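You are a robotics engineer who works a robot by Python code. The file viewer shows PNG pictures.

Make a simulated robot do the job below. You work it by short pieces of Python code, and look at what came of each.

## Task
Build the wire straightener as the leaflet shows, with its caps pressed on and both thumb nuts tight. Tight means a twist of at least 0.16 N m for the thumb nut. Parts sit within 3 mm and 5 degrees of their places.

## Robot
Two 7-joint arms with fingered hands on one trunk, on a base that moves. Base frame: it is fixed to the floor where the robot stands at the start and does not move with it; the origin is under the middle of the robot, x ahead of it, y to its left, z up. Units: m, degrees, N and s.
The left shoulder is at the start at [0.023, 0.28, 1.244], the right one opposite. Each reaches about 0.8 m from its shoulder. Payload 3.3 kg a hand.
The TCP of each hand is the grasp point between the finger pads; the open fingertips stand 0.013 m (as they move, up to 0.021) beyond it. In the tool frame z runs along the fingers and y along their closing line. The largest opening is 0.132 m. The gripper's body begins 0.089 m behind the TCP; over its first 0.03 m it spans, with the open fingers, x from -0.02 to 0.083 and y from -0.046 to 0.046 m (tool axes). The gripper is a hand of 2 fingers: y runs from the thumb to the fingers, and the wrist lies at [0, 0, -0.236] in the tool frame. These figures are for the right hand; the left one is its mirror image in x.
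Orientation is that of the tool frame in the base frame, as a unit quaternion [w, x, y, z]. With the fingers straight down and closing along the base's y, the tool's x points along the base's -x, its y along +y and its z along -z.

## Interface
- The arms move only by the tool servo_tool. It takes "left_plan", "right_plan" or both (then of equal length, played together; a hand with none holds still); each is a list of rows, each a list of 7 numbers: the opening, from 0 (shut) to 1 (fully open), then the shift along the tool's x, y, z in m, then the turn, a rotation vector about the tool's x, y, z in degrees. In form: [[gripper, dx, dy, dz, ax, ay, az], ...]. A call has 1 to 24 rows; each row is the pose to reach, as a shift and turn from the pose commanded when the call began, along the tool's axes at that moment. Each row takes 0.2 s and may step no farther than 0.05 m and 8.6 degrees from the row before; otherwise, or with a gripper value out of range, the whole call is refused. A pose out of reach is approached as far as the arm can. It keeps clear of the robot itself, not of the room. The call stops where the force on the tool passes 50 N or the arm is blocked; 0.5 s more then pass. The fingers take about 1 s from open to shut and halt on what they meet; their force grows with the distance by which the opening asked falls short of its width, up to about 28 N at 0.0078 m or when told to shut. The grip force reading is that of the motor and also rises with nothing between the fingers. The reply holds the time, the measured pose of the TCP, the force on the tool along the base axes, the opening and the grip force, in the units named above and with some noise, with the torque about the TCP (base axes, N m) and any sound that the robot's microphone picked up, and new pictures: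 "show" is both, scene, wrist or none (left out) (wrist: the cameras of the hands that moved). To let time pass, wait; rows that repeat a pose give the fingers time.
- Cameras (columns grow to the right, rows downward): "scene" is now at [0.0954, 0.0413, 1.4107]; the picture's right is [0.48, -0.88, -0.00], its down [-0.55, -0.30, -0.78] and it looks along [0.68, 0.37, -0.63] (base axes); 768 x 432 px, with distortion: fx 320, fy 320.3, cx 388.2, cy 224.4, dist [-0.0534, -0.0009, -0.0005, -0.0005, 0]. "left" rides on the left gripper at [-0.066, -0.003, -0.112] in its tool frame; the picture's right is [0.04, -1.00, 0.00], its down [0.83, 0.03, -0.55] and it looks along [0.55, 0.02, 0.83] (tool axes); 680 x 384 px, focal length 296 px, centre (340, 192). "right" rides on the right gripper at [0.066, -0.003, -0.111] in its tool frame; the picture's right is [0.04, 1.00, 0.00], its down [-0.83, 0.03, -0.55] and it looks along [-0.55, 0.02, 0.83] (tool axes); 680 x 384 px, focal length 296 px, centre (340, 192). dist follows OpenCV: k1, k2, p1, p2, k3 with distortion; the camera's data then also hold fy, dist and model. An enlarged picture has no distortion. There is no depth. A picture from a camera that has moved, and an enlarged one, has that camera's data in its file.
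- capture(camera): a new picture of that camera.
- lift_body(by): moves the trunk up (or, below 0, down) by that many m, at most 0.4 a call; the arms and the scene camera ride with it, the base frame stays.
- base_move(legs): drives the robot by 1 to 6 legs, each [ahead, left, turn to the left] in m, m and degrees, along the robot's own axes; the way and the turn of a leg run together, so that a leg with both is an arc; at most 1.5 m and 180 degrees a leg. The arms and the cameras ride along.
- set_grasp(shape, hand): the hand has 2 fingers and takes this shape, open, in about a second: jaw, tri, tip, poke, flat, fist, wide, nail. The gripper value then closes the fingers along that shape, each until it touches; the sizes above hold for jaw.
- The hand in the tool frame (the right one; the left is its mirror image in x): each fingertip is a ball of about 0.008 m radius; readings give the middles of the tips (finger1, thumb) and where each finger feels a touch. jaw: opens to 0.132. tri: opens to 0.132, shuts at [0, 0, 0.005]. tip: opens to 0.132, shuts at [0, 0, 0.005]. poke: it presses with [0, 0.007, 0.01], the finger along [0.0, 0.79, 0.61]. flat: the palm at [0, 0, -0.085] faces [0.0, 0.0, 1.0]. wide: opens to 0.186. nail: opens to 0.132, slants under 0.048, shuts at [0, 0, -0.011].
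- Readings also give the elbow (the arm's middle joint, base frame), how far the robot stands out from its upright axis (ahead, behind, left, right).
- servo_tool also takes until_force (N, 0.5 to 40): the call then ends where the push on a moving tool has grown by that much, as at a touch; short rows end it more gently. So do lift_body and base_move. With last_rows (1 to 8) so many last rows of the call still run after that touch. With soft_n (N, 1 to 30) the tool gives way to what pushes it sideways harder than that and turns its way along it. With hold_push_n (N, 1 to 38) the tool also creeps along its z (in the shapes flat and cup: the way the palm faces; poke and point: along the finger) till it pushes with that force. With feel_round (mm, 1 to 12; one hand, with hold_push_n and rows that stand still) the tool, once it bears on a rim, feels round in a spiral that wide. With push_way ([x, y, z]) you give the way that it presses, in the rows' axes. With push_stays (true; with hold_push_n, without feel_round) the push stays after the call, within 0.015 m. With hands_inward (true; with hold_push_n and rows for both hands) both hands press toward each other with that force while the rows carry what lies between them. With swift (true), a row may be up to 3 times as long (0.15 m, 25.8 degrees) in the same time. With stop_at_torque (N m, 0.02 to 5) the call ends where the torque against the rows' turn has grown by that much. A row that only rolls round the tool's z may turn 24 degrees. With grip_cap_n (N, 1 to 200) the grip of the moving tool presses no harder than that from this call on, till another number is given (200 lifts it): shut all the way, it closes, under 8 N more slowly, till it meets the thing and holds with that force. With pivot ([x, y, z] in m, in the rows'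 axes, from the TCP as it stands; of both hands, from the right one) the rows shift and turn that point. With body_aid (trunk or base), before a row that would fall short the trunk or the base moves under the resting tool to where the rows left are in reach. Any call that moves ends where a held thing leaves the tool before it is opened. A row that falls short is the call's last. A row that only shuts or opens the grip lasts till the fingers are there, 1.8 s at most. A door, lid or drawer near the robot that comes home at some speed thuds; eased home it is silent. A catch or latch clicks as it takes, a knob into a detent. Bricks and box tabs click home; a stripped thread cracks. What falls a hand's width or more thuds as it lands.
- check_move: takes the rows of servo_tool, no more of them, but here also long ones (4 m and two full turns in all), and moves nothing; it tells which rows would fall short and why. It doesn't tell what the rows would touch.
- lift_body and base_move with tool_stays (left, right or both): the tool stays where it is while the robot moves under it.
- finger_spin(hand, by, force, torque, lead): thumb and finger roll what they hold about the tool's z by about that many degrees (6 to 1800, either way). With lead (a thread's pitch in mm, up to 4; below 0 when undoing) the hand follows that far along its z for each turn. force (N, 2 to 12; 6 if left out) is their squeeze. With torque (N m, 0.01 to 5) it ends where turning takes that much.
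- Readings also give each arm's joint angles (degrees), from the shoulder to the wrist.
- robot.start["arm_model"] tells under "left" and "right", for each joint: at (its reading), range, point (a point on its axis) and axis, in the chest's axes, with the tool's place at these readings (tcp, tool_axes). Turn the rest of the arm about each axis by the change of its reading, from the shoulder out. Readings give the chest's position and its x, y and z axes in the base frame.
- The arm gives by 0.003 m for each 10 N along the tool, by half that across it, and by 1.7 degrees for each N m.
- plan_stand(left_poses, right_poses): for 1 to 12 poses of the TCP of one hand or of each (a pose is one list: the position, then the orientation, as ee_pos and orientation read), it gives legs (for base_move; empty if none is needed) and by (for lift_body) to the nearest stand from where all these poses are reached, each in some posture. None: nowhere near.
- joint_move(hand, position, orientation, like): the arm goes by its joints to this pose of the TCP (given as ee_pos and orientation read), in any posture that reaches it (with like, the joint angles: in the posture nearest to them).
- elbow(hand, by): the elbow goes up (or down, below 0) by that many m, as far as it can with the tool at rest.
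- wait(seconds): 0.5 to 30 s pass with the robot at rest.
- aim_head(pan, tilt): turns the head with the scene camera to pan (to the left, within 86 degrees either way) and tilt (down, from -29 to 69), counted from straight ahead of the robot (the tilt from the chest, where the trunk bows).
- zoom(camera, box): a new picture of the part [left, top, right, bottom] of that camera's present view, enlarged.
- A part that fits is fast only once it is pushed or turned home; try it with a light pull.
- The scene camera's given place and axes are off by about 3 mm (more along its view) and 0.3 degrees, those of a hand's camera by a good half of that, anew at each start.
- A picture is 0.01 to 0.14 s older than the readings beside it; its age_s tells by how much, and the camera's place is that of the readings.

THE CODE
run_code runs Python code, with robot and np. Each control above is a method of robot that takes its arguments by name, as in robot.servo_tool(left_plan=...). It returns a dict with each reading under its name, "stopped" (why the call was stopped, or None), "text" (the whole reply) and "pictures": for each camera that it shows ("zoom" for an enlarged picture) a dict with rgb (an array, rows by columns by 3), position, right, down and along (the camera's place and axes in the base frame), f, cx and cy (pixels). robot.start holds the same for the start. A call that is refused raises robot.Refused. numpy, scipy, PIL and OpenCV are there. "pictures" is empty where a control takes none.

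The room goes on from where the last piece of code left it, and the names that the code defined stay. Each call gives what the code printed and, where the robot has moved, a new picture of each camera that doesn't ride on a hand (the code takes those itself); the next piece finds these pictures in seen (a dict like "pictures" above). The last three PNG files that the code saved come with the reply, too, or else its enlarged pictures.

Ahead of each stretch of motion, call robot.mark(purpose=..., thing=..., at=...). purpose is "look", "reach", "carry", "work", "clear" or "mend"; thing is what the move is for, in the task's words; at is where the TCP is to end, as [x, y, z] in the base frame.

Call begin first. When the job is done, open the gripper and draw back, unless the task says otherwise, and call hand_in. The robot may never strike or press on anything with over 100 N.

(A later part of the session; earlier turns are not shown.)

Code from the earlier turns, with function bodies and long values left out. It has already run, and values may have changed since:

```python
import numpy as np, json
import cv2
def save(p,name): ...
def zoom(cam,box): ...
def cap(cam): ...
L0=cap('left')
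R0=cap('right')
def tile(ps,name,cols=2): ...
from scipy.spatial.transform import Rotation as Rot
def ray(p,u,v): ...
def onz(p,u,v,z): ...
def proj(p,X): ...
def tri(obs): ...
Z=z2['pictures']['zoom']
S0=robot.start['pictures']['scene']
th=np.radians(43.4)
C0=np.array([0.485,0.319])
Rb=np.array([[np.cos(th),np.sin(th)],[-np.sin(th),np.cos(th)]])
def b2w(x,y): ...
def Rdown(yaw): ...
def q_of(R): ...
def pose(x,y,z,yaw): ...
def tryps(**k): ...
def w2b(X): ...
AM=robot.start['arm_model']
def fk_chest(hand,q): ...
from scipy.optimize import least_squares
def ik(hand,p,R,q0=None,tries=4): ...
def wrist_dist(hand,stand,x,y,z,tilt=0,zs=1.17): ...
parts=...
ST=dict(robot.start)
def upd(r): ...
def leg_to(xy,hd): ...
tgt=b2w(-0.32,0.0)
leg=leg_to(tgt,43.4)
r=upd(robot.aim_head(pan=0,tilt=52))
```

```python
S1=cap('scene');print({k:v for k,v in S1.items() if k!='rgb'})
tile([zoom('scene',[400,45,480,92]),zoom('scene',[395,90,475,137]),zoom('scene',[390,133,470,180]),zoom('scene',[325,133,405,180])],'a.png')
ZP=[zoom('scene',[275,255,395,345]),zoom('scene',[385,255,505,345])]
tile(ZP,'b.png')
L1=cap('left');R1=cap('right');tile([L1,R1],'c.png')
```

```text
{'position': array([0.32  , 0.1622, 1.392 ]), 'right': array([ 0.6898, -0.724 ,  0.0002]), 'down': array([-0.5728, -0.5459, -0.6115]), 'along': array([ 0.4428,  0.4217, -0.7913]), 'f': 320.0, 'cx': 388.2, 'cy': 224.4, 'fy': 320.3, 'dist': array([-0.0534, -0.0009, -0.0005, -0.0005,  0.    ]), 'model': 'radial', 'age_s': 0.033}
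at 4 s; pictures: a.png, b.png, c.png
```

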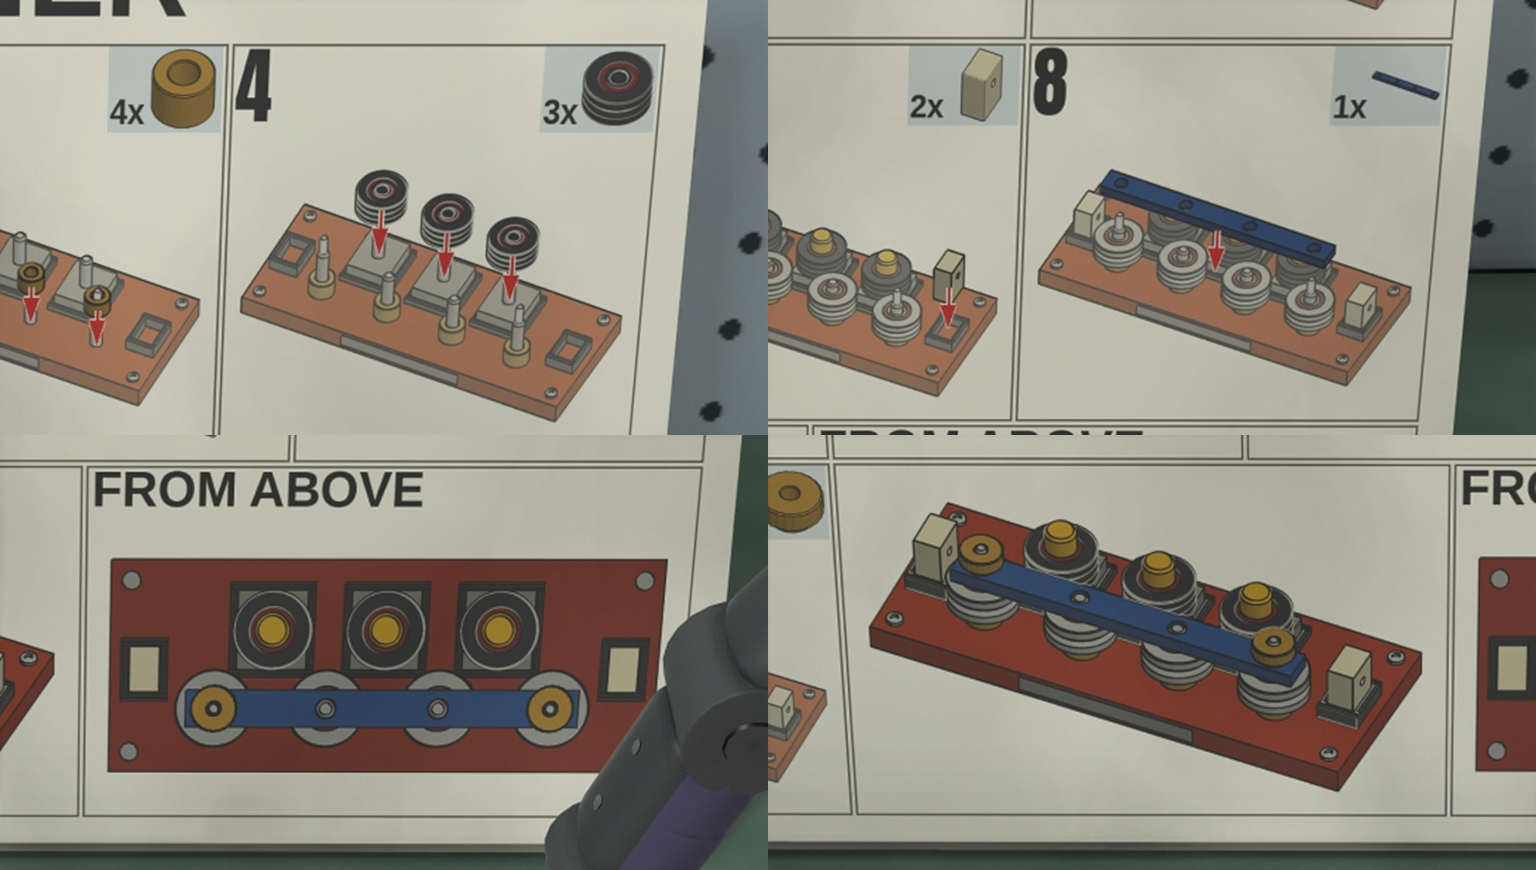

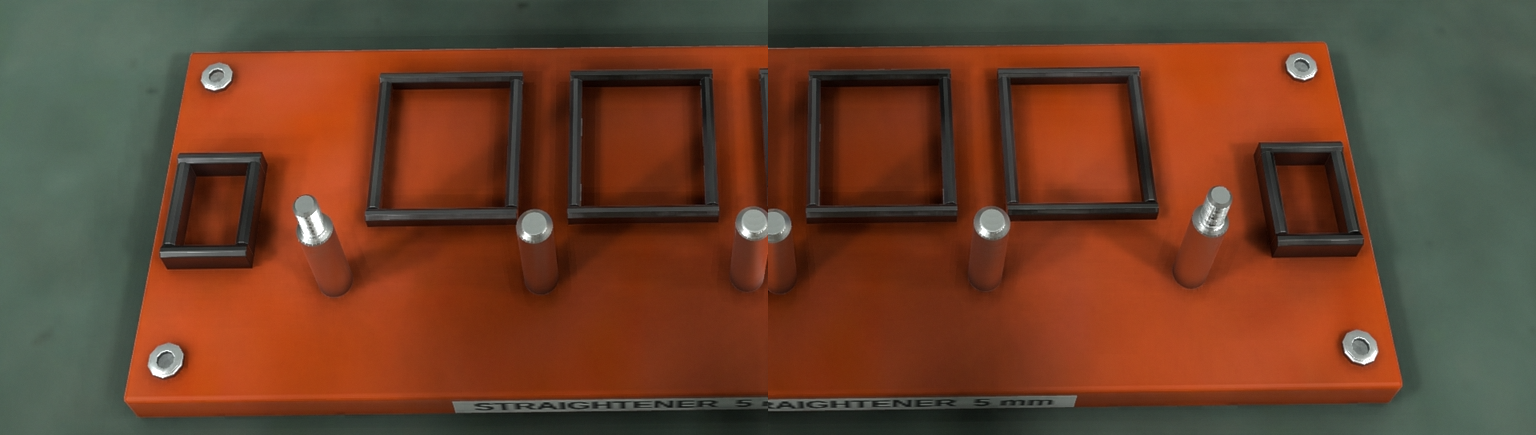

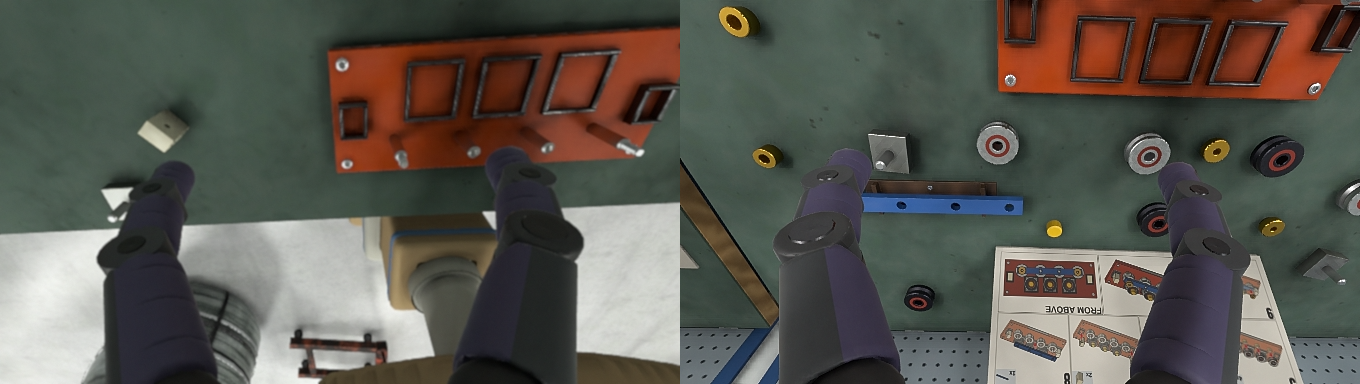

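```python
rs=[robot.capture(camera='left') for i in range(12)]
print(rs[0].keys());print(rs[0]['text'])
P=np.array([r['pictures']['left']['position'] for r in rs]);A=np.array([r['pictures']['left']['along'] for r in rs])
print(P.std(0),A.std(0))
print([r['pictures']['left']['age_s'] for r in rs])
```

```text
dict_keys(['stopped', 'text', 'taken', 'pictures'])
taken
[0. 0. 0.] [0. 0. 0.]
[0.034, 0.034, 0.034, 0.034, 0.034, 0.034, 0.034, 0.034, 0.034, 0.034, 0.034, 0.034]
at 4 s; pictures: none, as the robot has not moved
```

```python
def Rq(q): return Rot.from_quat([q[1],q[2],q[3],q[0]])
def mount(p,st,h):
    R=Rq(st[h+'_orientation']).as_matrix();return R.T@(p['position']-np.array(st[h+'_ee_pos'])),R.T@p['right'],R.T@p['along']
print(mount(L0,robot.start,'left'));print(mount(L1,ST,'left'));print(mount(R0,robot.start,'right'));print(mount(R1,ST,'right'))
def chestfk(st,h):
    t,R,_,_=fk_chest(h,st[h+'_joint angles']);Cx=np.array(st['chest axes']).T
    return np.array(st['chest position'])+Cx@t,Cx@R
print(chestfk(ST,'left')[0],ST['left_ee_pos'],chestfk(ST,'right')[0],ST['right_ee_pos'])
def look(cam,X,half,p=None):
    """enlarged picture round world point X, about +-half metres"""
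    p=p or cap(cam);uv=proj(p,X)[0];d=np.dot(np.array(X)-p['position'],p['along'])
    H,W=p['rgb'].shape[:2]
    hh=max(half/d*p['f'],H/12);hw=hh*W/H
    hw=min(hw,W/2);hh=min(hh,H/2)
    u=min(max(uv[0],hw),W-hw);v=min(max(uv[1],hh),H-hh)
    return zoom(cam,[int(round(u-hw)),int(round(v-hh)),int(round(u+hw)),int(round(v+hh))])
def B(x,y,z): return np.r_[b2w(x,y),z]
tile([look('scene',B(-.105,.445,.88),.04,S1),look('scene',B(-.007,.354,.89),.04,S1),look('scene',B(.154,-.304,.88),.04,S1),look('scene',B(.318,.345,.88),.04,S1),look('right',B(.154,-.304,.88),.04,R1),look('left',B(-.007,.354,.89),.04,L1)],'a.png')
tile([look('scene',B(.21,-.27,.89),.06,S1),look('right',B(.21,-.22,.89),.07,R1),look('scene',B(.13,.05,.88),.04,S1),look('right',B(.13,.05,.88),.04,R1)],'b.png')
```

```text
(array([-0.0663, -0.0021, -0.1119]), array([ 0.0403, -0.9992, -0.0004]), array([0.552 , 0.0219, 0.8336]))
(array([-0.0655, -0.0028, -0.111 ]), array([ 0.0409, -0.9992, -0.0013]), array([0.5527, 0.0216, 0.833 ]))
(array([ 0.066 , -0.0017, -0.1099]), array([ 0.0391,  0.9993, -0.0034]), array([-0.5516,  0.0244,  0.8338]))
(array([ 0.0671, -0.0026, -0.1106]), array([ 0.0408,  0.9992, -0.0001]), array([-0.5523,  0.0227,  0.8333]))
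[0.3992 0.4748 1.0793] [0.402, 0.4773, 1.0766] [0.6256 0.2513 1.0951] [0.6295, 0.2534, 1.0925]
at 4 s; pictures: a.png, b.png
```

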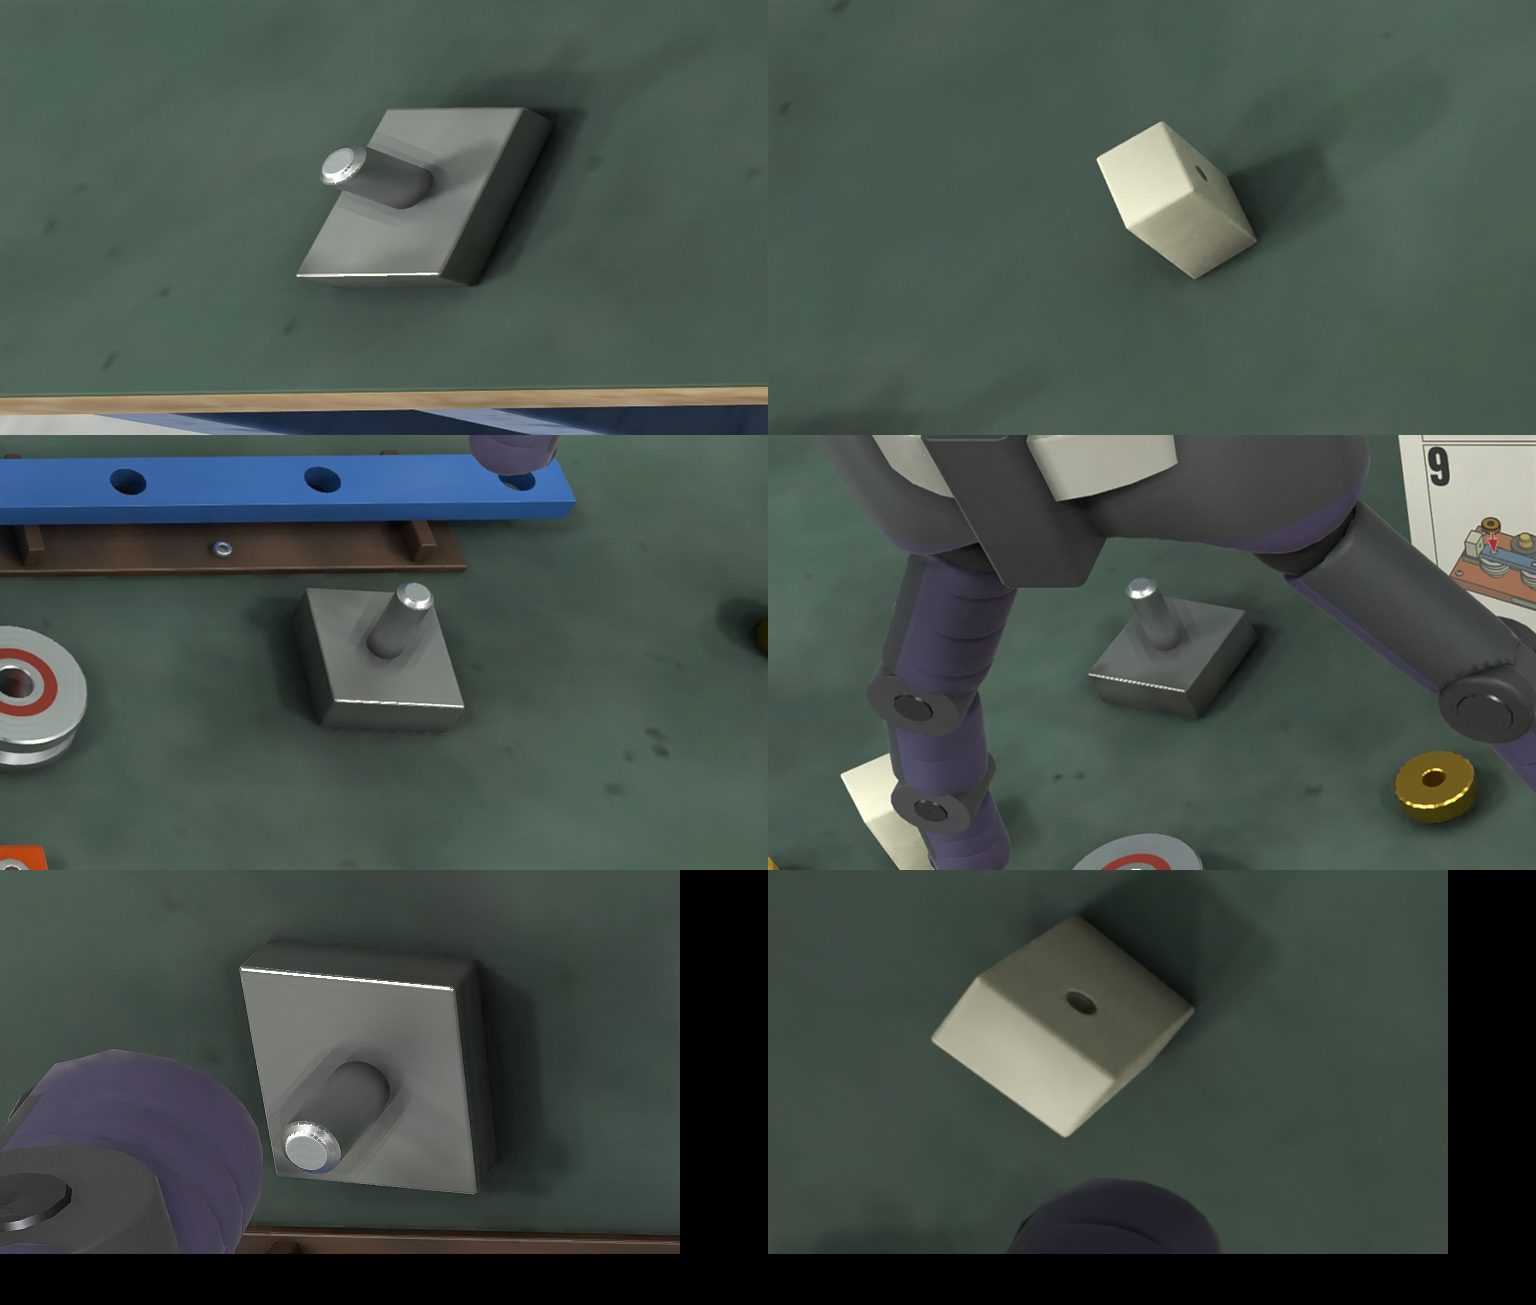

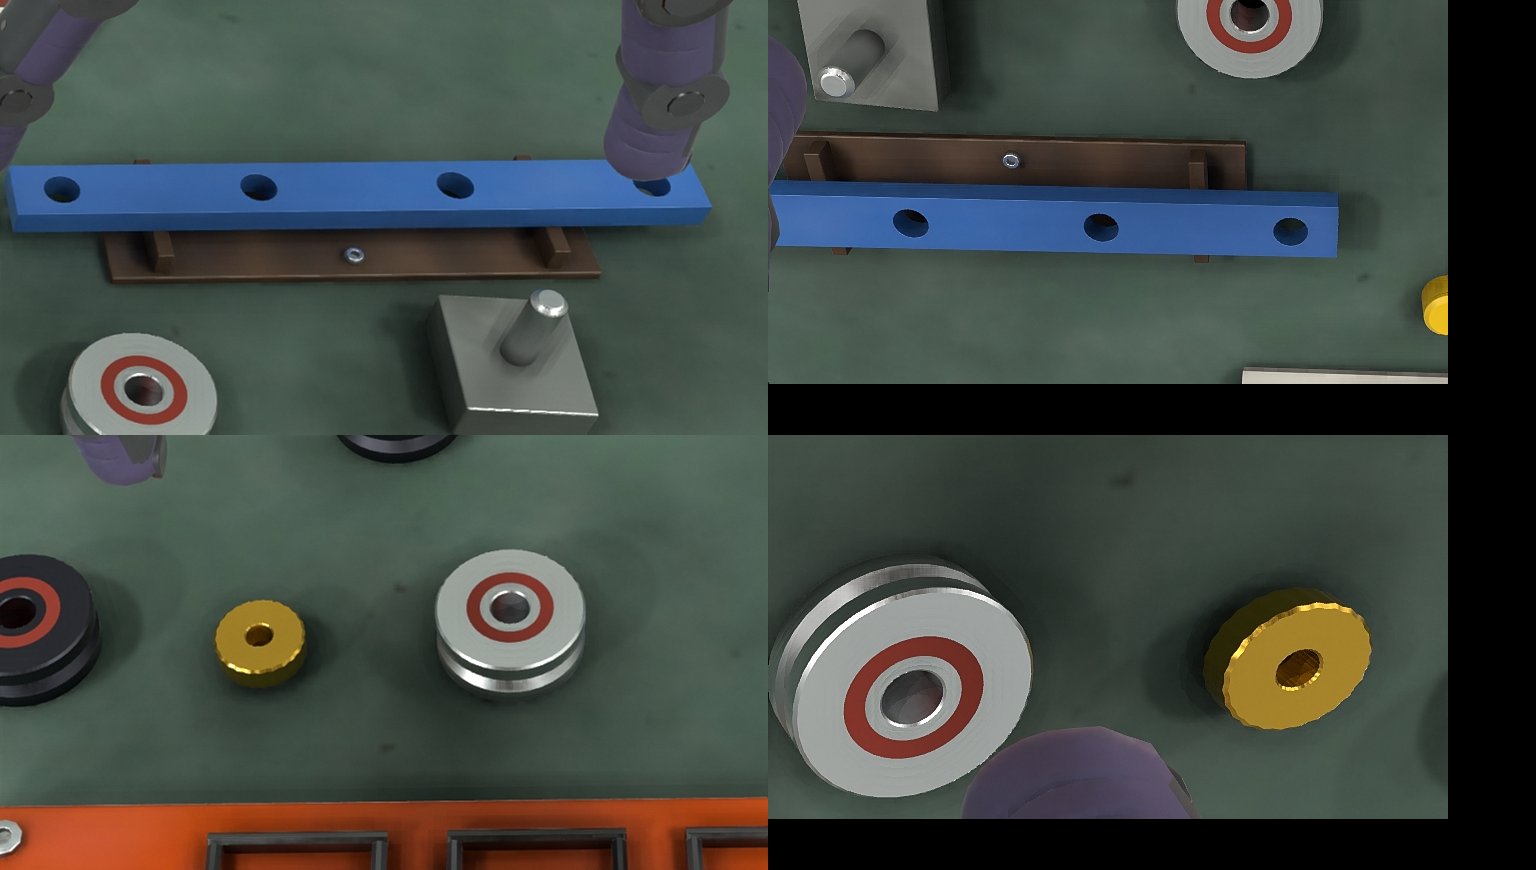

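```python
from scipy.ndimage import map_coordinates, gaussian_filter
EX=np.r_[Rb[0],0];EY=np.r_[Rb[1],0];EZ=np.array([0,0,1.])
def samp(p,X,img=None):
    img=p['rgb'] if img is None else img
    sh=X.shape[:-1];uv=proj(p,X.reshape(-1,3))
    o=cv2.remap(img.astype(np.float32),uv[:,0].reshape(sh).astype(np.float32)-0.5,uv[:,1].reshape(sh).astype(np.float32)-0.5,cv2.INTER_LINEAR,borderMode=cv2.BORDER_REPLICATE)
    return o
def ortho(p,X,half=0.03,n=380,circles=(),grid=0,polys=()):
    s=(np.arange(n)+.5-n/2)*2*half/n
    G=np.array(X)[None,None]-s[:,None,None]*EX-s[None,:,None]*EY
    im=np.ascontiguousarray(np.clip(samp(p,G),0,255).astype(np.uint8))
    def px(Y): d=np.array(Y)-X;return np.array([-d@EY,-d@EX])*n/2/half+n/2-.5
    if grid:
        for g in np.arange(-int(half/grid),int(half/grid)+1)*grid:
            k=int(round(g*n/2/half+n/2-.5));
            if 0<=k<n:
                im[k,::4]=(0,255,255);im[::4,k]=(0,255,255)
    for c,r in circles:
        for a in np.linspace(0,2*np.pi,24,endpoint=False):
            q=px(np.array(c)+r*(np.cos(a)*EX+np.sin(a)*EY));cv2.circle(im,tuple(np.round(q*16).astype(int)),14,(0,255,0),-1,cv2.LINE_AA,4)
        cv2.circle(im,tuple(np.round(px(c)*16).astype(int)),20,(255,0,255),-1,cv2.LINE_AA,4)
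    for P in polys:
        cv2.polylines(im,[np.round(np.array([px(y) for y in P])*16).astype(np.int32)],True,(0,255,0),1,cv2.LINE_AA,4)
    return im
def chan(p,kind):
    a=p['rgb'].astype(np.float32)
    if kind=='red': return (a[...,0]-a[...,1])/(a.sum(2)+30)*300
    if kind=='yel': return (a[...,0]-a[...,2])/(a.sum(2)+30)*300
    if kind=='blue': return a[...,2]
    if kind=='r': return a[...,0]
    if kind=='lum': return a.mean(2)
def fitcirc(p,X0,r,kind='lum',pol=-1,search=0.008,w=0.0012,fixr=False,arc=None):
    """pol -1: channel falls outward; 0: either. Circle lies in the level plane through X0."""
    img=chan(p,kind);X0=np.array(X0,float)
    ang=np.linspace(0,2*np.pi,72,endpoint=False) if arc is None else np.radians(np.linspace(arc[0],arc[1],60))
    D=np.cos(ang)[:,None]*EX+np.sin(ang)[:,None]*EY
    if search>0:
        res=0.0002;half=search+r+0.002;n=int(2*half/res);s=(np.arange(n)-n//2)*res
        G=X0[None,None]+s[:,None,None]*EX+s[None,:,None]*EY
        o=gaussian_filter(samp(p,G,img),1.5);gx,gy=np.gradient(o);m=np.hypot(gx,gy);k=np.percentile(m,90)+1e-6
        gx=gx/(m+k);gy=gy/(m+k);ns=int(search/res);sc=np.zeros((2*ns+1,2*ns+1))
        for a in ang:
            i=n//2+int(round(r*np.cos(a)/res));j=n//2+int(round(r*np.sin(a)/res))
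            g=gx[i-ns:i+ns+1,j-ns:j+ns+1]*np.cos(a)+gy[i-ns:i+ns+1,j-ns:j+ns+1]*np.sin(a)
            sc+=np.abs(g) if pol==0 else pol*g
        i,j=np.unravel_index(sc.argmax(),sc.shape);X0=X0+(i-ns)*res*EX+(j-ns)*res*EY
    rr=r
    for it in range(3):
        t=np.linspace(-w,w,41)
        G=X0[None,None]+(rr+t)[None,:,None]*D[:,None,:]
        o=gaussian_filter(samp(p,G,img),(0,1.5));g=np.gradient(o,axis=1);g=np.abs(g) if pol==0 else pol*g
        k=np.clip(g.argmax(1),1,39);ii=np.arange(len(ang));y0,y1,y2=g[ii,k-1],g[ii,k],g[ii,k+1]
        e=rr+t[k]+np.clip(0.5*(y0-y2)/np.minimum(y0-2*y1+y2,-1e-9),-1,1)*(t[1]-t[0])
        wt=np.clip(y1/np.percentile(y1,70),0,1)
        def f(x): return wt*(e-(x[0]*np.cos(ang)+x[1]*np.sin(ang)+(r if fixr else x[2])))*1e3
        s=least_squares(f,[0,0,rr],loss='cauchy',f_scale=0.12,x_scale=1e-3)
        X0=X0+s.x[0]*EX+s.x[1]*EY;rr=r if fixr else s.x[2]
    return X0,rr,float(np.mean((np.abs(s.fun)<0.2)&(wt>0.2)))
roll={'blk1':(302,235),'blk2':(365,195),'blk3':(510,142),'sil1':(236,213),'sil2':(384,232),'sil3':(568,344),'sil4':(477,235)}
OBS=[];ims=[];ZS={}
for k,(u,v) in roll.items():
    X=onz(S1,u,v,.88);p=look('scene',X,.03,S1);ZS[k]=p
    c,r,q=fitcirc(p,X,.0115,'red',-1,w=.002);print(k,'scene',w2b(c),round(r*1e3,2),q);OBS.append([k,'scene',p,proj(p,c)[0]]);ims.append(ortho(p,c,circles=[(c,r)],n=250))
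    if k in('blk1','sil2','sil4','blk3'):
        p=look('right',c,.03,R1);c,r,q=fitcirc(p,c,.0115,'red',-1,w=.002,search=.015);print(k,'right',w2b(c),round(r*1e3,2),q);OBS.append([k,'right',p,proj(p,c)[0]]);ims.append(ortho(p,c,circles=[(c,r)],n=250))
tile(ims,'a.png',6)
for k in ('blk1','sil2','sil4','blk3'):
    X,e=tri([(o[2],*o[3]) for o in OBS if o[0]==k]);print(k,w2b(X),e)
```

```text
blk1 scene [0.1493 0.1742 0.88  ] 10.74 0.2361111111111111
blk1 right [0.1483 0.1805 0.88  ] 10.61 0.2638888888888889
blk2 scene [0.2563 0.0524 0.88  ] 10.61 0.2916666666666667
blk3 scene [ 0.4454 -0.3142  0.88  ] 15.26 0.4166666666666667
blk3 right [ 0.4456 -0.3064  0.88  ] 14.95 0.9861111111111112
sil1 scene [0.1991 0.3219 0.88  ] 14.28 1.0
sil2 scene [0.1476 0.0091 0.88  ] 14.27 1.0
sil2 right [0.1481 0.0143 0.88  ] 14.38 1.0
sil3 scene [-0.0714 -0.2904  0.88  ] 14.39 1.0
sil4 scene [ 0.1416 -0.176   0.88  ] 14.29 1.0
sil4 right [ 0.1424 -0.1698  0.88  ] 14.38 1.0
blk1 [0.1438 0.1716 0.8882] [0.5, 0.5]
sil2 [0.1431 0.0094 0.888 ] [1.2, 1.2]
sil4 [ 0.1347 -0.1705  0.8924] [2.3, 2.3]
blk3 [ 0.3819 -0.2845  0.9269] [1.2, 1.2]
at 4 s; pictures: a.png
```

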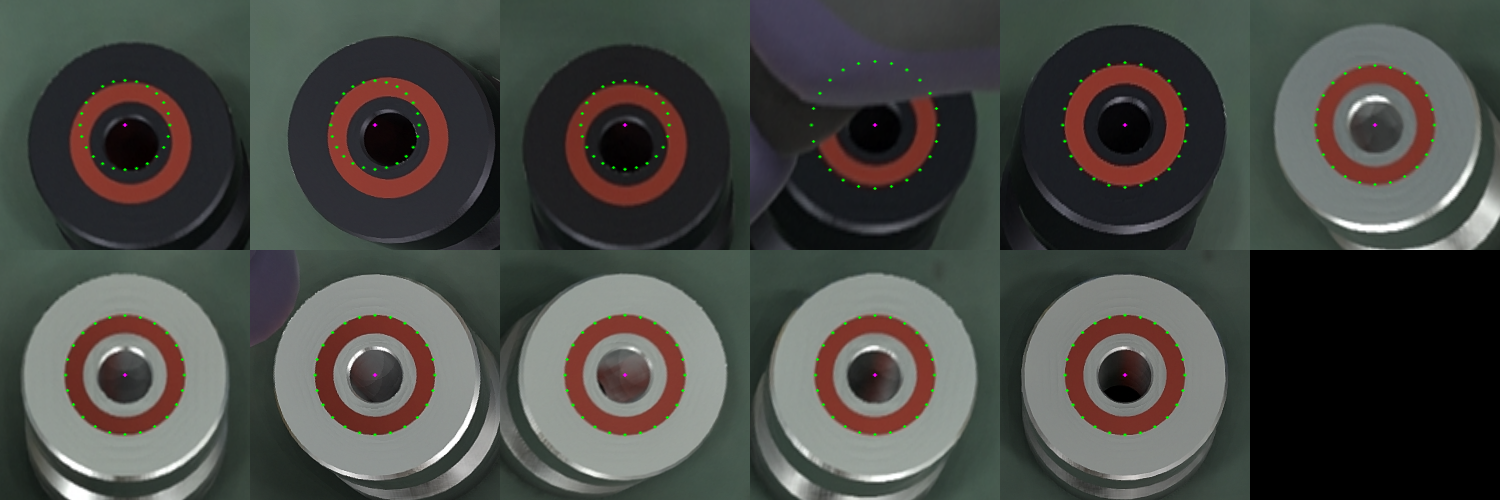

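```python
OBS=[];ims=[]
def addobs(k,cam,p,X,r,kind,pol,show=0.02,**kw):
    c,rr,q=fitcirc(p,X,r,kind,pol,**kw);print(k,cam,w2b(c),round(rr*1e3,2),round(q,2))
    OBS.append([k,cam,p,proj(p,c)[0]]);ims.append(ortho(p,c,half=show,circles=[(c,rr)],n=190));return c
for k,(u,v) in roll.items():
    X=onz(S1,u,v,.888)
    c=addobs(k,'scene',ZS[k],X,.0142,'red',-1)
    if k=='blk3':OBS.pop()
    if k in('blk1','sil2','sil4','blk3'): addobs(k,'right',look('right',c,.03,R1),c,.0142,'red',-1,search=.015)
# start pictures
for k,(u,v) in {'blk1':(94,154),'blk2':(241,45),'sil2':(313,114)}.items(): addobs(k,'scene',Z,onz(Z,u,v,.888),.0142,'red',-1)
for k,(u,v) in {'sil3':(473,252),'sil4':(595,289)}.items(): addobs(k,'right',R0,onz(R0,u,v,.888),.0142,'red',-1,w=.002)
addobs('sil3','scene',S0,onz(S0,497,274,.888),.0142,'red',-1,w=.003);addobs('sil1','scene',S0,onz(S0,222,243,.888),.0142,'red',-1,w=.003)
scr={'sBL':(0,216,76),'sFL':(0,166,359),'sBR':(1,533,66),'sFR':(1,592,346)}
SC={}
for k,(i,u,v) in scr.items():
    SC[k]=addobs(k,'scene',ZP[i],onz(ZP[i],u,v,.889),.006,'red',1,show=.012,search=.003)
for k in ('sBL','sFL'): addobs(k,'left',look('left',SC[k],.02,L1),SC[k],.006,'red',1,show=.012)
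for k in ('sBL','sBR'): addobs(k,'right',look('right',SC[k],.02,R1),SC[k],.006,'red',1,show=.012)
for k in scr: addobs(k,'scene',Z,SC[k],.006,'red',1,show=.012)
for k in ('sBL','sFL'): addobs(k,'left',L0,SC[k],.006,'red',1,show=.012,w=.002)
for k in ('sFR','sBR'): addobs(k,'right',R0,SC[k],.006,'red',1,show=.012,w=.002)
tile(ims,'a.png',8)
```

```text
blk1 scene [0.1392 0.1702 0.888 ] 14.72 1.0
blk1 right [0.1414 0.1692 0.888 ] 14.33 1.0
blk2 scene [0.2441 0.0513 0.888 ] 14.81 0.97
blk3 scene [ 0.435  -0.3093  0.888 ] 15.11 0.42
blk3 right [ 0.4344 -0.3025  0.888 ] 14.56 0.99
sil1 scene [0.1924 0.3169 0.888 ] 14.05 1.0
sil2 scene [0.1417 0.0089 0.888 ] 14.03 1.0
sil2 right [0.1443 0.0103 0.888 ] 14.02 1.0
sil3 scene [-0.0738 -0.2859  0.888 ] 14.15 1.0
sil4 scene [ 0.1358 -0.1733  0.888 ] 14.06 1.0
sil4 right [ 0.1387 -0.1693  0.888 ] 14.03 1.0
blk1 scene [0.1334 0.1699 0.888 ] 14.61 0.54
blk2 scene [0.2395 0.0514 0.888 ] 15.51 0.68
sil2 scene [0.1371 0.0089 0.888 ] 13.86 0.75
sil3 right [-0.0798 -0.2825  0.888 ] 13.66 0.53
sil4 right [ 0.1268 -0.1711  0.888 ] 13.85 0.46
sil3 scene [-0.0779 -0.2858  0.888 ] 14.26 0.33
sil1 scene [0.1875 0.3182 0.888 ] 15.86 0.19
sBL scene [0.055  0.1597 0.889 ] 5.99 0.96
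sFL scene [-0.0523  0.1579  0.889 ] 5.93 0.96
sBR scene [ 0.0605 -0.1598  0.889 ] 5.99 0.93
sFR scene [-0.0469 -0.1616  0.889 ] 5.95 0.99
sBL left [0.0594 0.1693 0.889 ] 5.78 0.96
sFL left [-0.0466  0.1669  0.889 ] 5.85 0.97
sBL right [0.0587 0.158  0.889 ] 5.69 1.0
sBR right [ 0.0649 -0.1565  0.889 ] 5.68 0.99
sBL scene [0.0502 0.1599 0.889 ] 6.22 0.68
sFL scene [-0.0572  0.1582  0.889 ] 6.13 0.78
sBR scene [ 0.0554 -0.1599  0.889 ] 6.29 0.68
sFR scene [-0.052  -0.1615  0.889 ] 6.19 0.78
sBL left [0.0538 0.1632 0.889 ] 6.56 0.5
sFL left [-0.0527  0.1608  0.889 ] 6.51 0.51
sFR right [-0.0546 -0.1609  0.889 ] 6.35 0.42
sBR right [ 0.0518 -0.1587  0.889 ] 6.03 0.44
at 4 s; pictures: a.png
```

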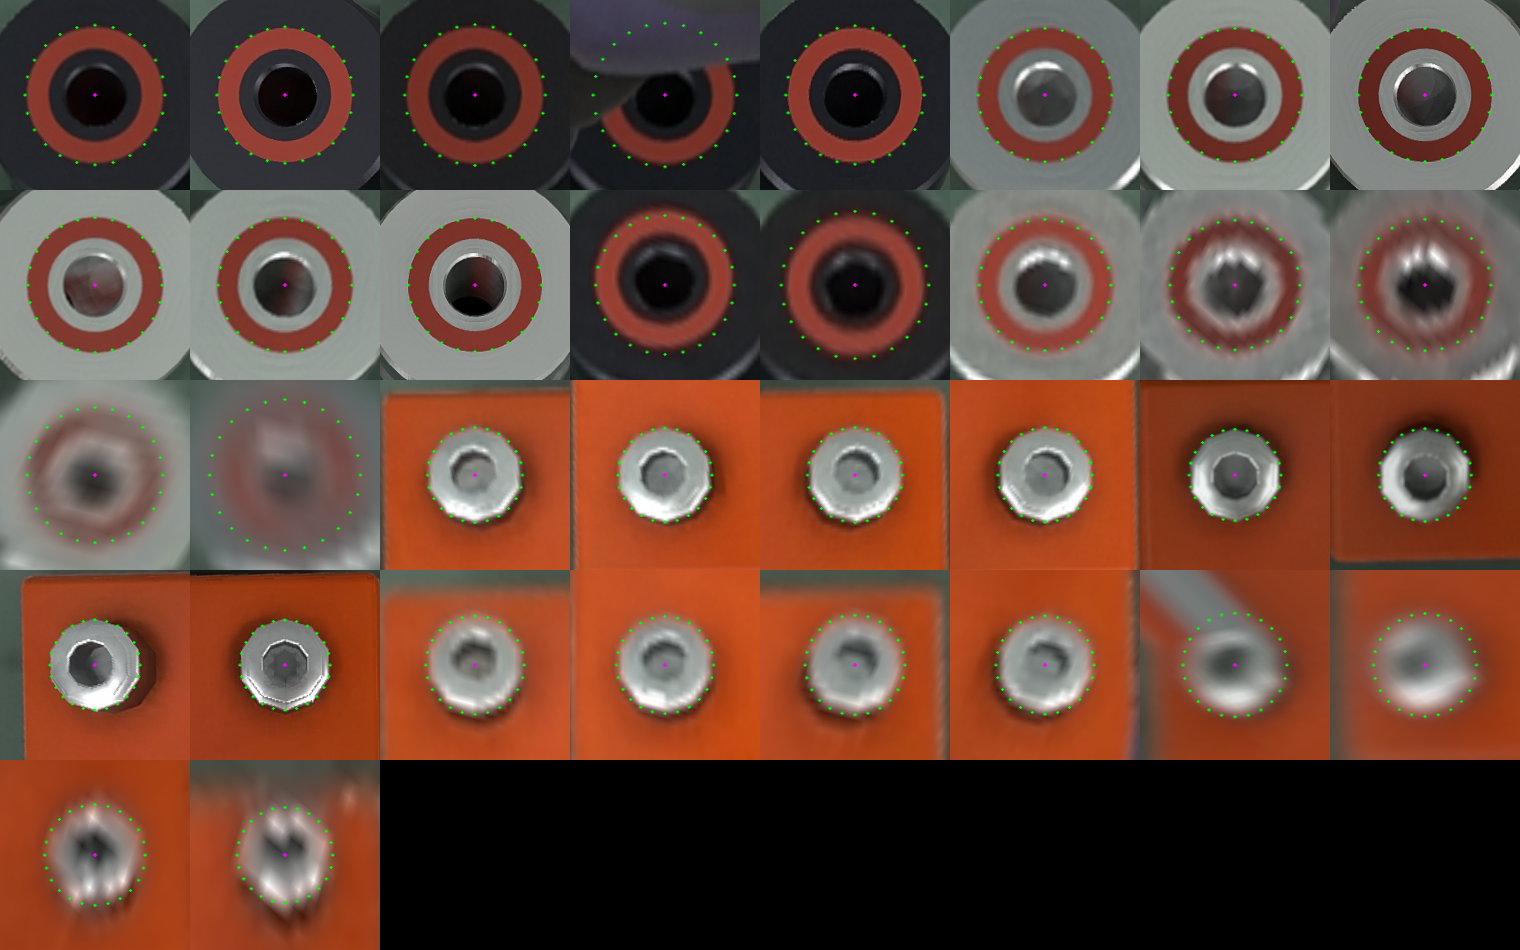

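```python
CAL={c:np.zeros(6) for c in('scene','left','right')}   # t (m), r (rad) in camera axes
def corr(p,cam,cal=None):
    x=(cal or CAL)[cam];M=np.array([p['right'],p['down'],p['along']]).T
    U,_,Vt=np.linalg.svd(M);M=U@Vt
    M2=M@Rot.from_rotvec(x[3:]).as_matrix();q=dict(p)
    q['position']=np.array(p['position'])+M@x[:3];q['right'],q['down'],q['along']=M2.T
    return q
for o in OBS:
    o.append(0 if (o[2] is Z or o[2] is S0 or o[2] is L0 or o[2] is R0) else 1)
def zgroup(k): return 'zs' if k[0]=='s' and k[1] in 'BF' else ('zr' if k[:3] in('blk','sil') else k)
def bundle(OBS,ref,verbose=True,extra=None):
    names=sorted({o[0] for o in OBS});stands=sorted({o[4] for o in OBS}-{ref});zg=sorted({zgroup(k) for k in names})
    x0=[np.zeros(18),np.zeros(3*len(stands))]
    zz={g:INITZ.get(g,0.888) for g in zg}
    for k in names:
        o=[o for o in OBS if o[0]==k][-1];x0.append(onz(o[2],*o[3],zz[zgroup(k)])[:2])
    x0.append([zz[g] for g in zg]);x0=np.concatenate(x0)
    def unpack(x):
        cal={c:x[6*i:6*i+6] for i,c in enumerate(('scene','left','right'))};n=18
        sd={s:x[n+3*i:n+3*i+3] for i,s in enumerate(stands)};sd[ref]=np.zeros(3);n+=3*len(stands)
        zs=dict(zip(zg,x[n+2*len(names):]))
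        return cal,sd,{k:np.r_[x[n+2*i:n+2*i+2],zs[zgroup(k)]] for i,k in enumerate(names)}
    def f(x):
        cal,sd,pts=unpack(x);res=[]
        for k,cam,p,uv,s in OBS:
            X=pts[k].copy();d=sd[s];c,sn=np.cos(d[2]),np.sin(d[2]);v=X[:2]-C0
            X[:2]=C0+[c*v[0]-sn*v[1]+d[0],sn*v[0]+c*v[1]+d[1]]
            dist=np.linalg.norm(X-p['position'])
            sig=np.hypot(0.4,0.00025/dist*p['f'])
            res.append((proj(corr(p,cam,cal),X)[0]-uv)/sig)
        res.append(cal['scene']/[.002,.002,.004,.003,.003,.003])
        for c in('left','right'): res.append(cal[c]/[.0012,.0012,.0022,.002,.002,.002])
        for s in stands: res.append(sd[s]/[.02,.02,.03])
        return np.concatenate(res)
    s=least_squares(f,x0,x_scale=1e-3,loss='soft_l1',f_scale=2);cal,sd,pts=unpack(s.x)
    if verbose:
        cov=np.linalg.inv(s.jac.T@s.jac);sg=np.sqrt(np.diag(cov))
        for i,c in enumerate(cal):print(c,(cal[c]*1e3).round(1),'+-',(sg[6*i:6*i+6]*1e3).round(1))
        print({k:(v*1e3).round(1) for k,v in sd.items()})
        for k in pts:print(k,w2b(pts[k]))
        print('rms',np.sqrt(np.mean(s.fun[:2*len(OBS)]**2)),[(o[0],o[1],o[4],s.fun[2*i:2*i+2].round(1)) for i,o in enumerate(OBS) if np.abs(s.fun[2*i:2*i+2]).max()>2])
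    return cal,sd,pts
INITZ={}
cal,sd,pts=bundle(OBS,1)
```

```text
scene [-2.1 -0.1  1.1  0.2 -6.8  0.2] +- [1.6 1.2 1.2 1.6 2.3 1.3]
left [ 0.7 -0.9 -1.8  0.6  0.6  0.4] +- [0.9 1.1 1.2 1.9 1.6 1.5]
right [ 0.9  0.  -1.8  1.2 -0.3  1.6] +- [1.  0.9 1.2 1.6 1.6 1.4]
{0: array([0.2, 0. , 0.5]), 1: array([0., 0., 0.])}
blk1 [0.1446 0.1789 0.8808]
blk2 [0.2512 0.0588 0.8808]
blk3 [ 0.4441 -0.3061  0.8808]
sBL [0.0597 0.1682 0.8812]
sBR [ 0.0655 -0.1558  0.8812]
sFL [-0.0494  0.1659  0.8812]
sFR [-0.0434 -0.158   0.8812]
sil1 [0.1988 0.3287 0.8808]
sil2 [0.1473 0.0154 0.8808]
sil3 [-0.0704 -0.2831  0.8808]
sil4 [ 0.1412 -0.1689  0.8808]
rms 0.35021594908536363 []
at 4 s; pictures: none, as the robot has not moved
```

```python
CAL=cal;INITZ={'zs':.881,'zr':.881}
def setframe(pts):
    global C0,Rb,EX,EY,HD,th
    C0=np.mean([pts[k][:2] for k in scr],0);d=(pts['sBL']+pts['sFL']-pts['sBR']-pts['sFR'])[:2]
    th=np.arctan2(d[1],d[0])-np.pi/2;HD=np.degrees(th)
    Rb=np.array([[np.cos(th),np.sin(th)],[-np.sin(th),np.cos(th)]]);EX=np.r_[Rb[0],0];EY=np.r_[Rb[1],0]
setframe(pts);print(C0,HD)
ims=[]
pins={'P1':(0,305,205,.935),'P2':(0,535,222,.92),'P3':(1,223,219,.92),'P4':(1,451,196,.935)}
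for k,(i,u,v,z) in pins.items():
    ps=corr(ZP[i],'scene');X=onz(ps,u,v,z)
    pl=corr(look('left',X,.03,L1),'left')
    ims+= [ortho(ps,X,.02,380,grid=.005),ortho(pl,X,.02,380,grid=.005)];print(k,w2b(X))
tile(ims,'a.png',4)
a=look('left',B(0,0.11,.89),.06,L1);b=look('left',B(0,-0.05,.89),.07,L1);c=look('right',B(0.02,-0.11,.89),.06,R1);d=look('right',B(0.02,0.05,.89),.06,R1)
tile([a,b,c,d],'b.png')
```

```text
[0.4874 0.3283] 44.45037697275066
P1 [-0.0236  0.1091  0.935 ]
P2 [-0.0237  0.0357  0.92  ]
P3 [-0.0238 -0.0363  0.92  ]
P4 [-0.0235 -0.1094  0.935 ]
at 4 s; pictures: a.png, b.png
```

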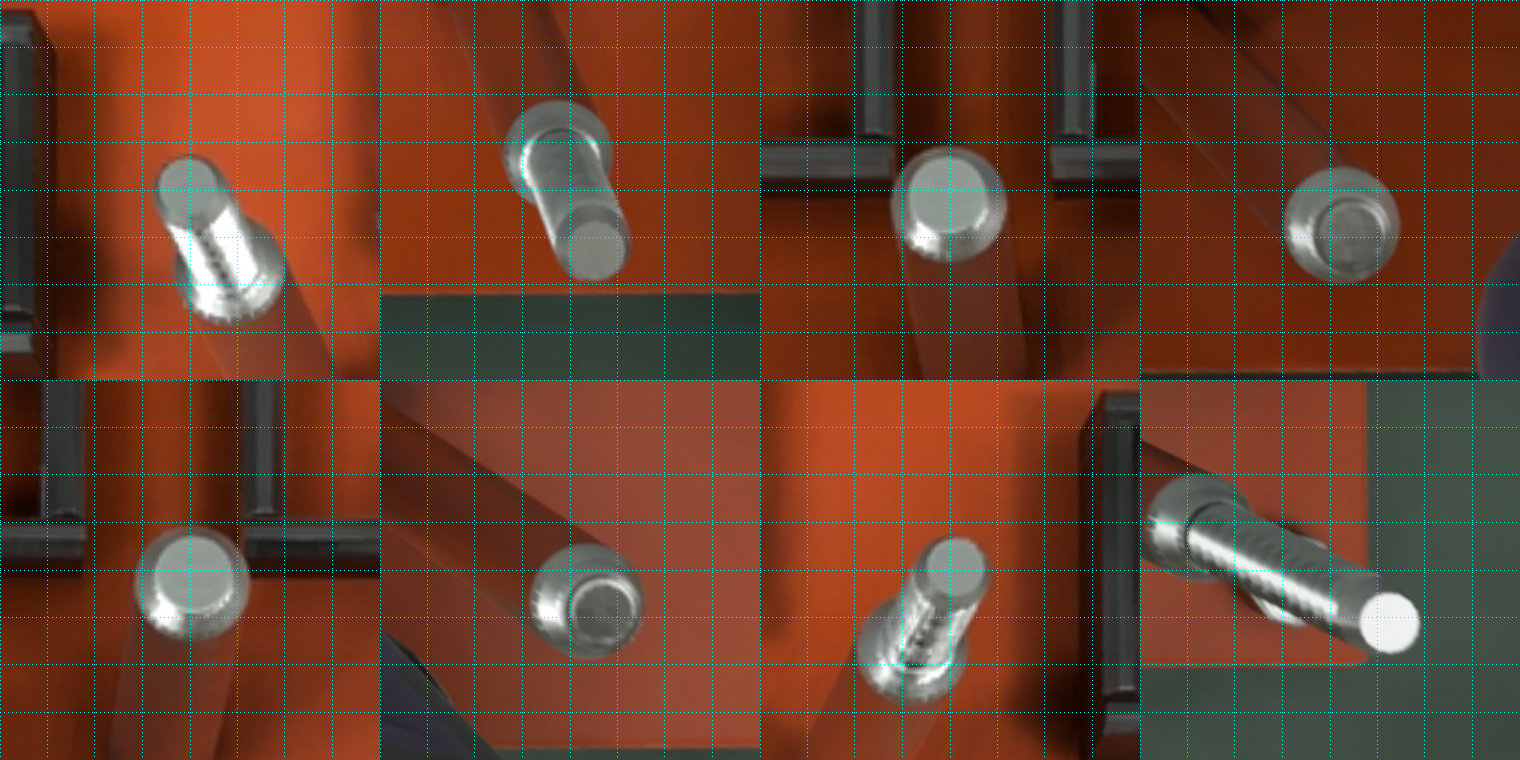

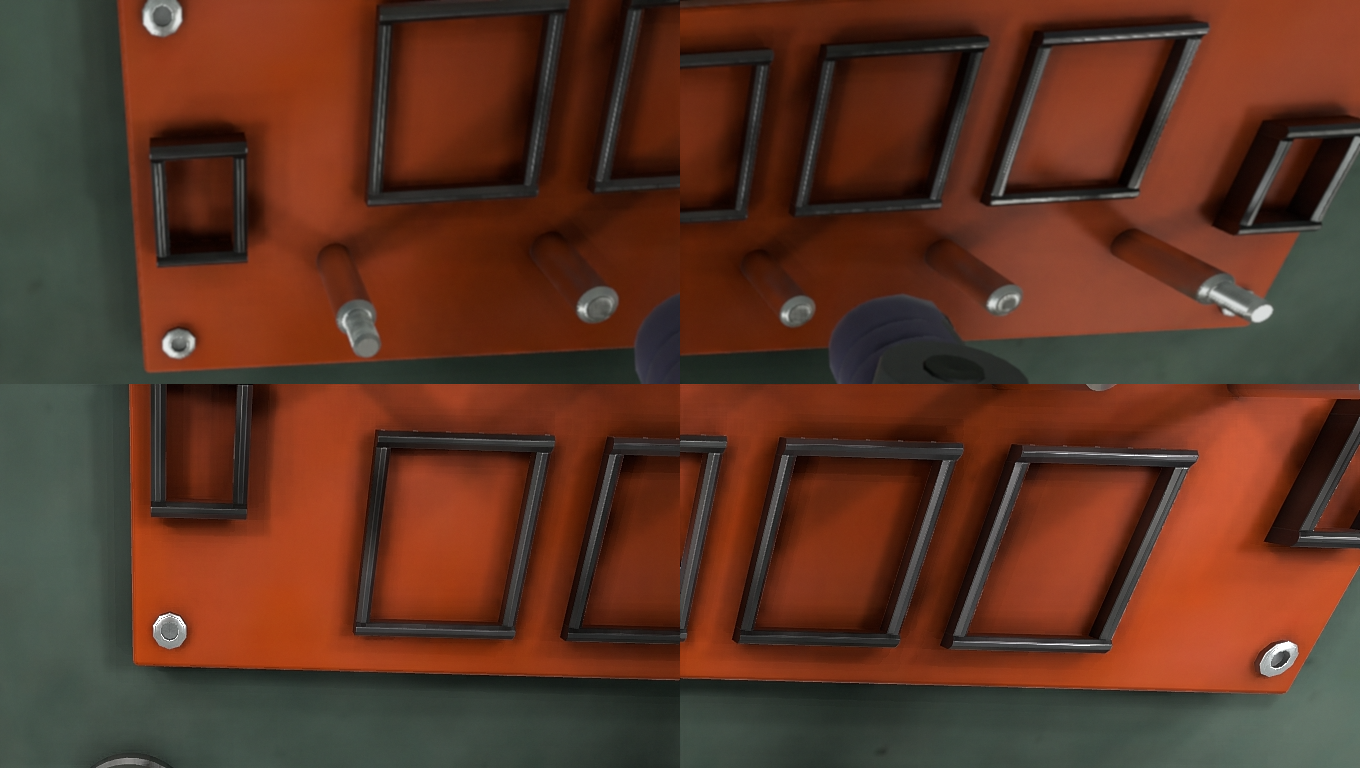

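```python
def opix(X,u,v,half,n): return np.array(X)-(v-n/2)*2*half/n*EX-(u-n/2)*2*half/n*EY
man={'P1':((187,186),(216,250)),'P2':((187,193),(210,233)),'P3':((193,194),(223,230)),'P4':((196,189),(249,242))}
for k,(i,u,v,z) in pins.items():
    ps=corr(ZP[i],'scene');X=onz(ps,u,v,z);raw=look('left',X,.03,L1);pl=corr(raw,'left')
    r=.003 if k in('P1','P4') else .004
    a=opix(X,*man[k][0],.02,380);b=opix(X,*man[k][1],.02,380)
    ua,ub=proj(ps,a)[0],proj(pl,b)[0]
    Y,e=tri([(ps,*ua),(pl,*ub)]);print(k,w2b(Y),e)
    OBS+= [[k,'scene',ZP[i],ua,1],[k,'left',raw,ub,1]];INITZ[k]=Y[2]
ims=[]
for y in (.072,0,-.072):
    X=B(.025,y,.887)
    ims.append(ortho(corr(look('scene',X,.04,S1),'scene'),X,.04,480,grid=.01))
for y in (.072,0,-.072):
    X=B(.025,y,.887)
    ims.append(ortho(corr(look('right',X,.045,R1),'right'),X,.04,480,grid=.01))
tile(ims,'a.png',3)
ims=[]
for cam,p,y in (('scene',S1,.155),('left',L1,.155),('scene',S1,-.155),('right',R1,-.155)):
    X=B(0,y,.892);ims.append(ortho(corr(look(cam,X,.04,p),cam),X,.03,380,grid=.01))
tile(ims,'b.png',4)
```

```text
P1 [-0.0263  0.1078  0.9416] [0.0, 0.0]
P2 [-0.026   0.0357  0.9244] [0.0, 0.0]
P3 [-0.0259 -0.0365  0.9242] [0.2, 0.2]
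P4 [-0.0259 -0.1089  0.9408] [0.3, 0.3]
at 4 s; pictures: a.png, b.png
```

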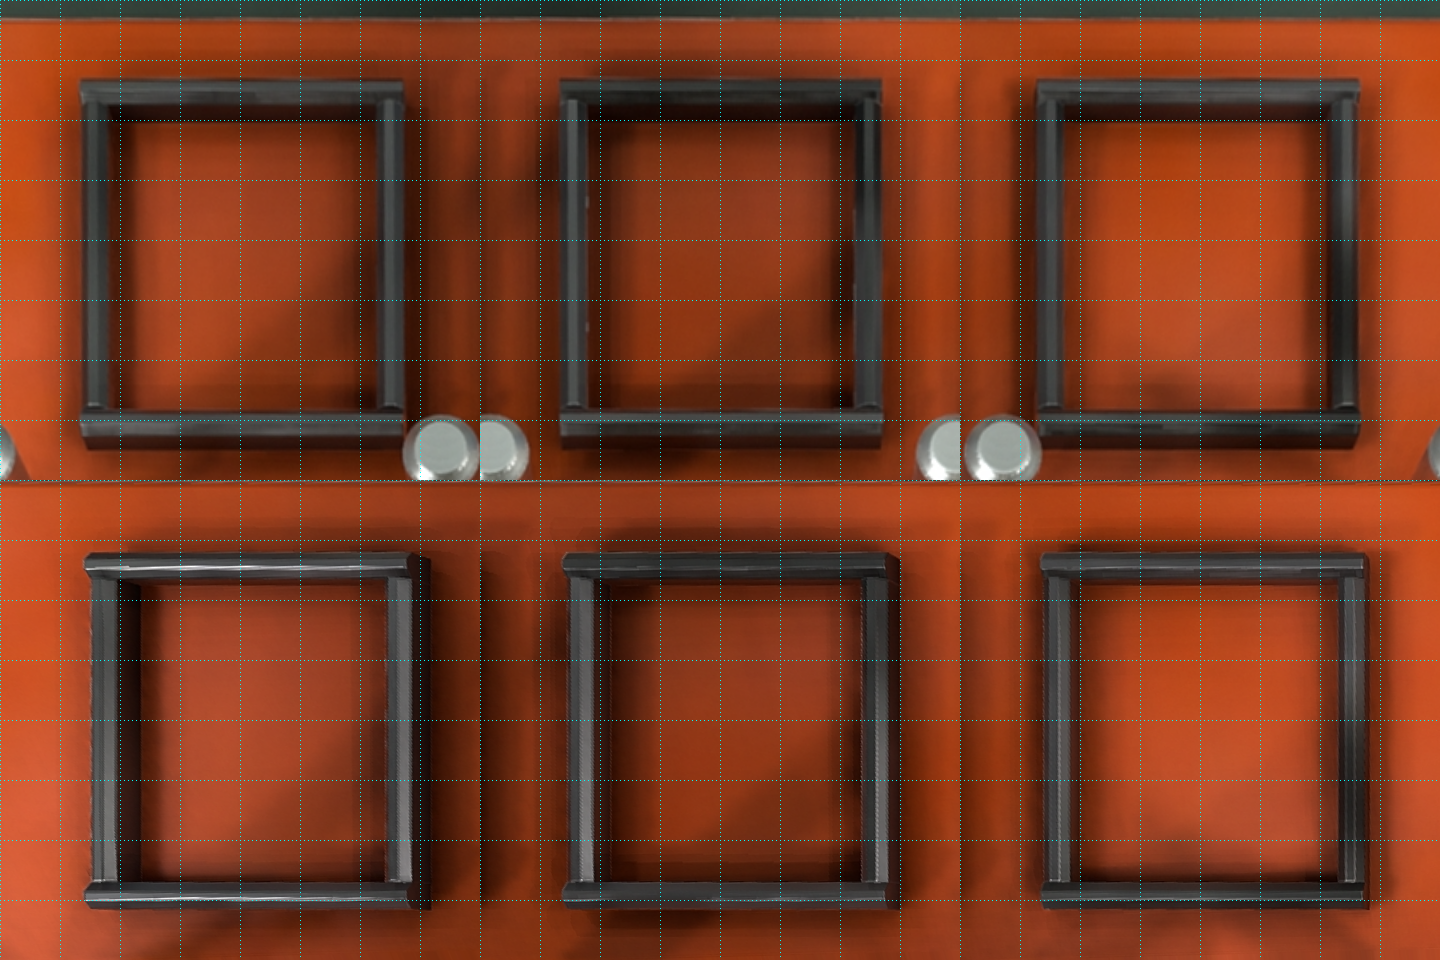

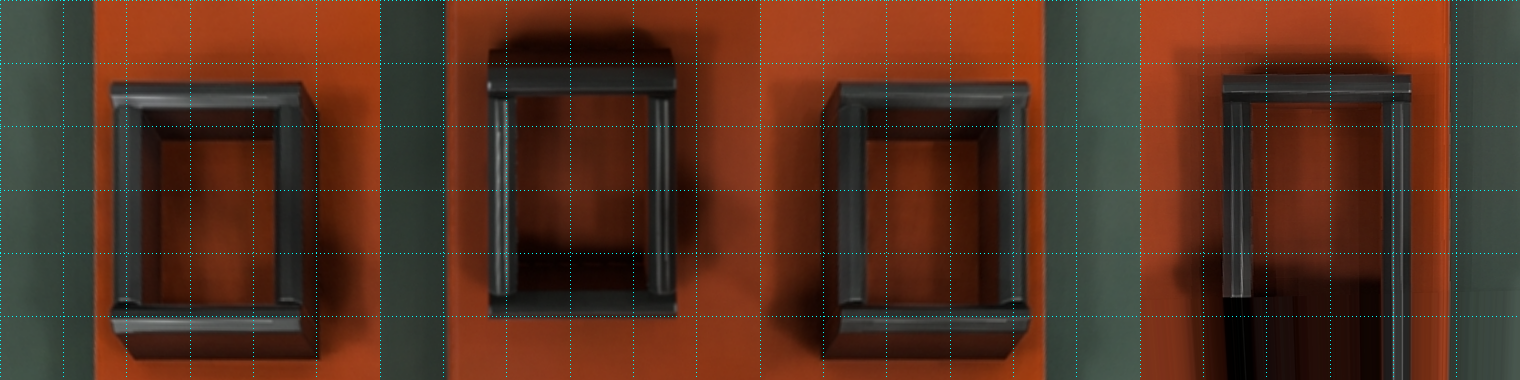

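```python
ims=[];SL={}
for k,(u,v) in {'slB':(111,356),'slC':(541,228),'slA':(242,168)}.items():
    X=onz(corr(S1,'scene'),u,v,.876);p=look('scene',X,.045,S1);SL[k]=(X,p);print(k,w2b(X))
    ims.append(ortho(corr(p,'scene'),X,.048,480,grid=.01))
pC=look('right',SL['slC'][0],.045,R1);pA=look('right',SL['slA'][0],.05,R1);pB=look('left',SL['slB'][0],.05,L1)
for k,p,c in (('slB',pB,'left'),('slC',pC,'right'),('slA',pA,'right')): ims.append(ortho(corr(p,c),SL[k][0],.048,480,grid=.01))
tile(ims,'a.png',3)
```

```text
slB [-0.0996  0.4506  0.876 ]
slC [ 0.1493 -0.312   0.876 ]
slA [0.3391 0.3479 0.876 ]
at 4 s; pictures: a.png
```

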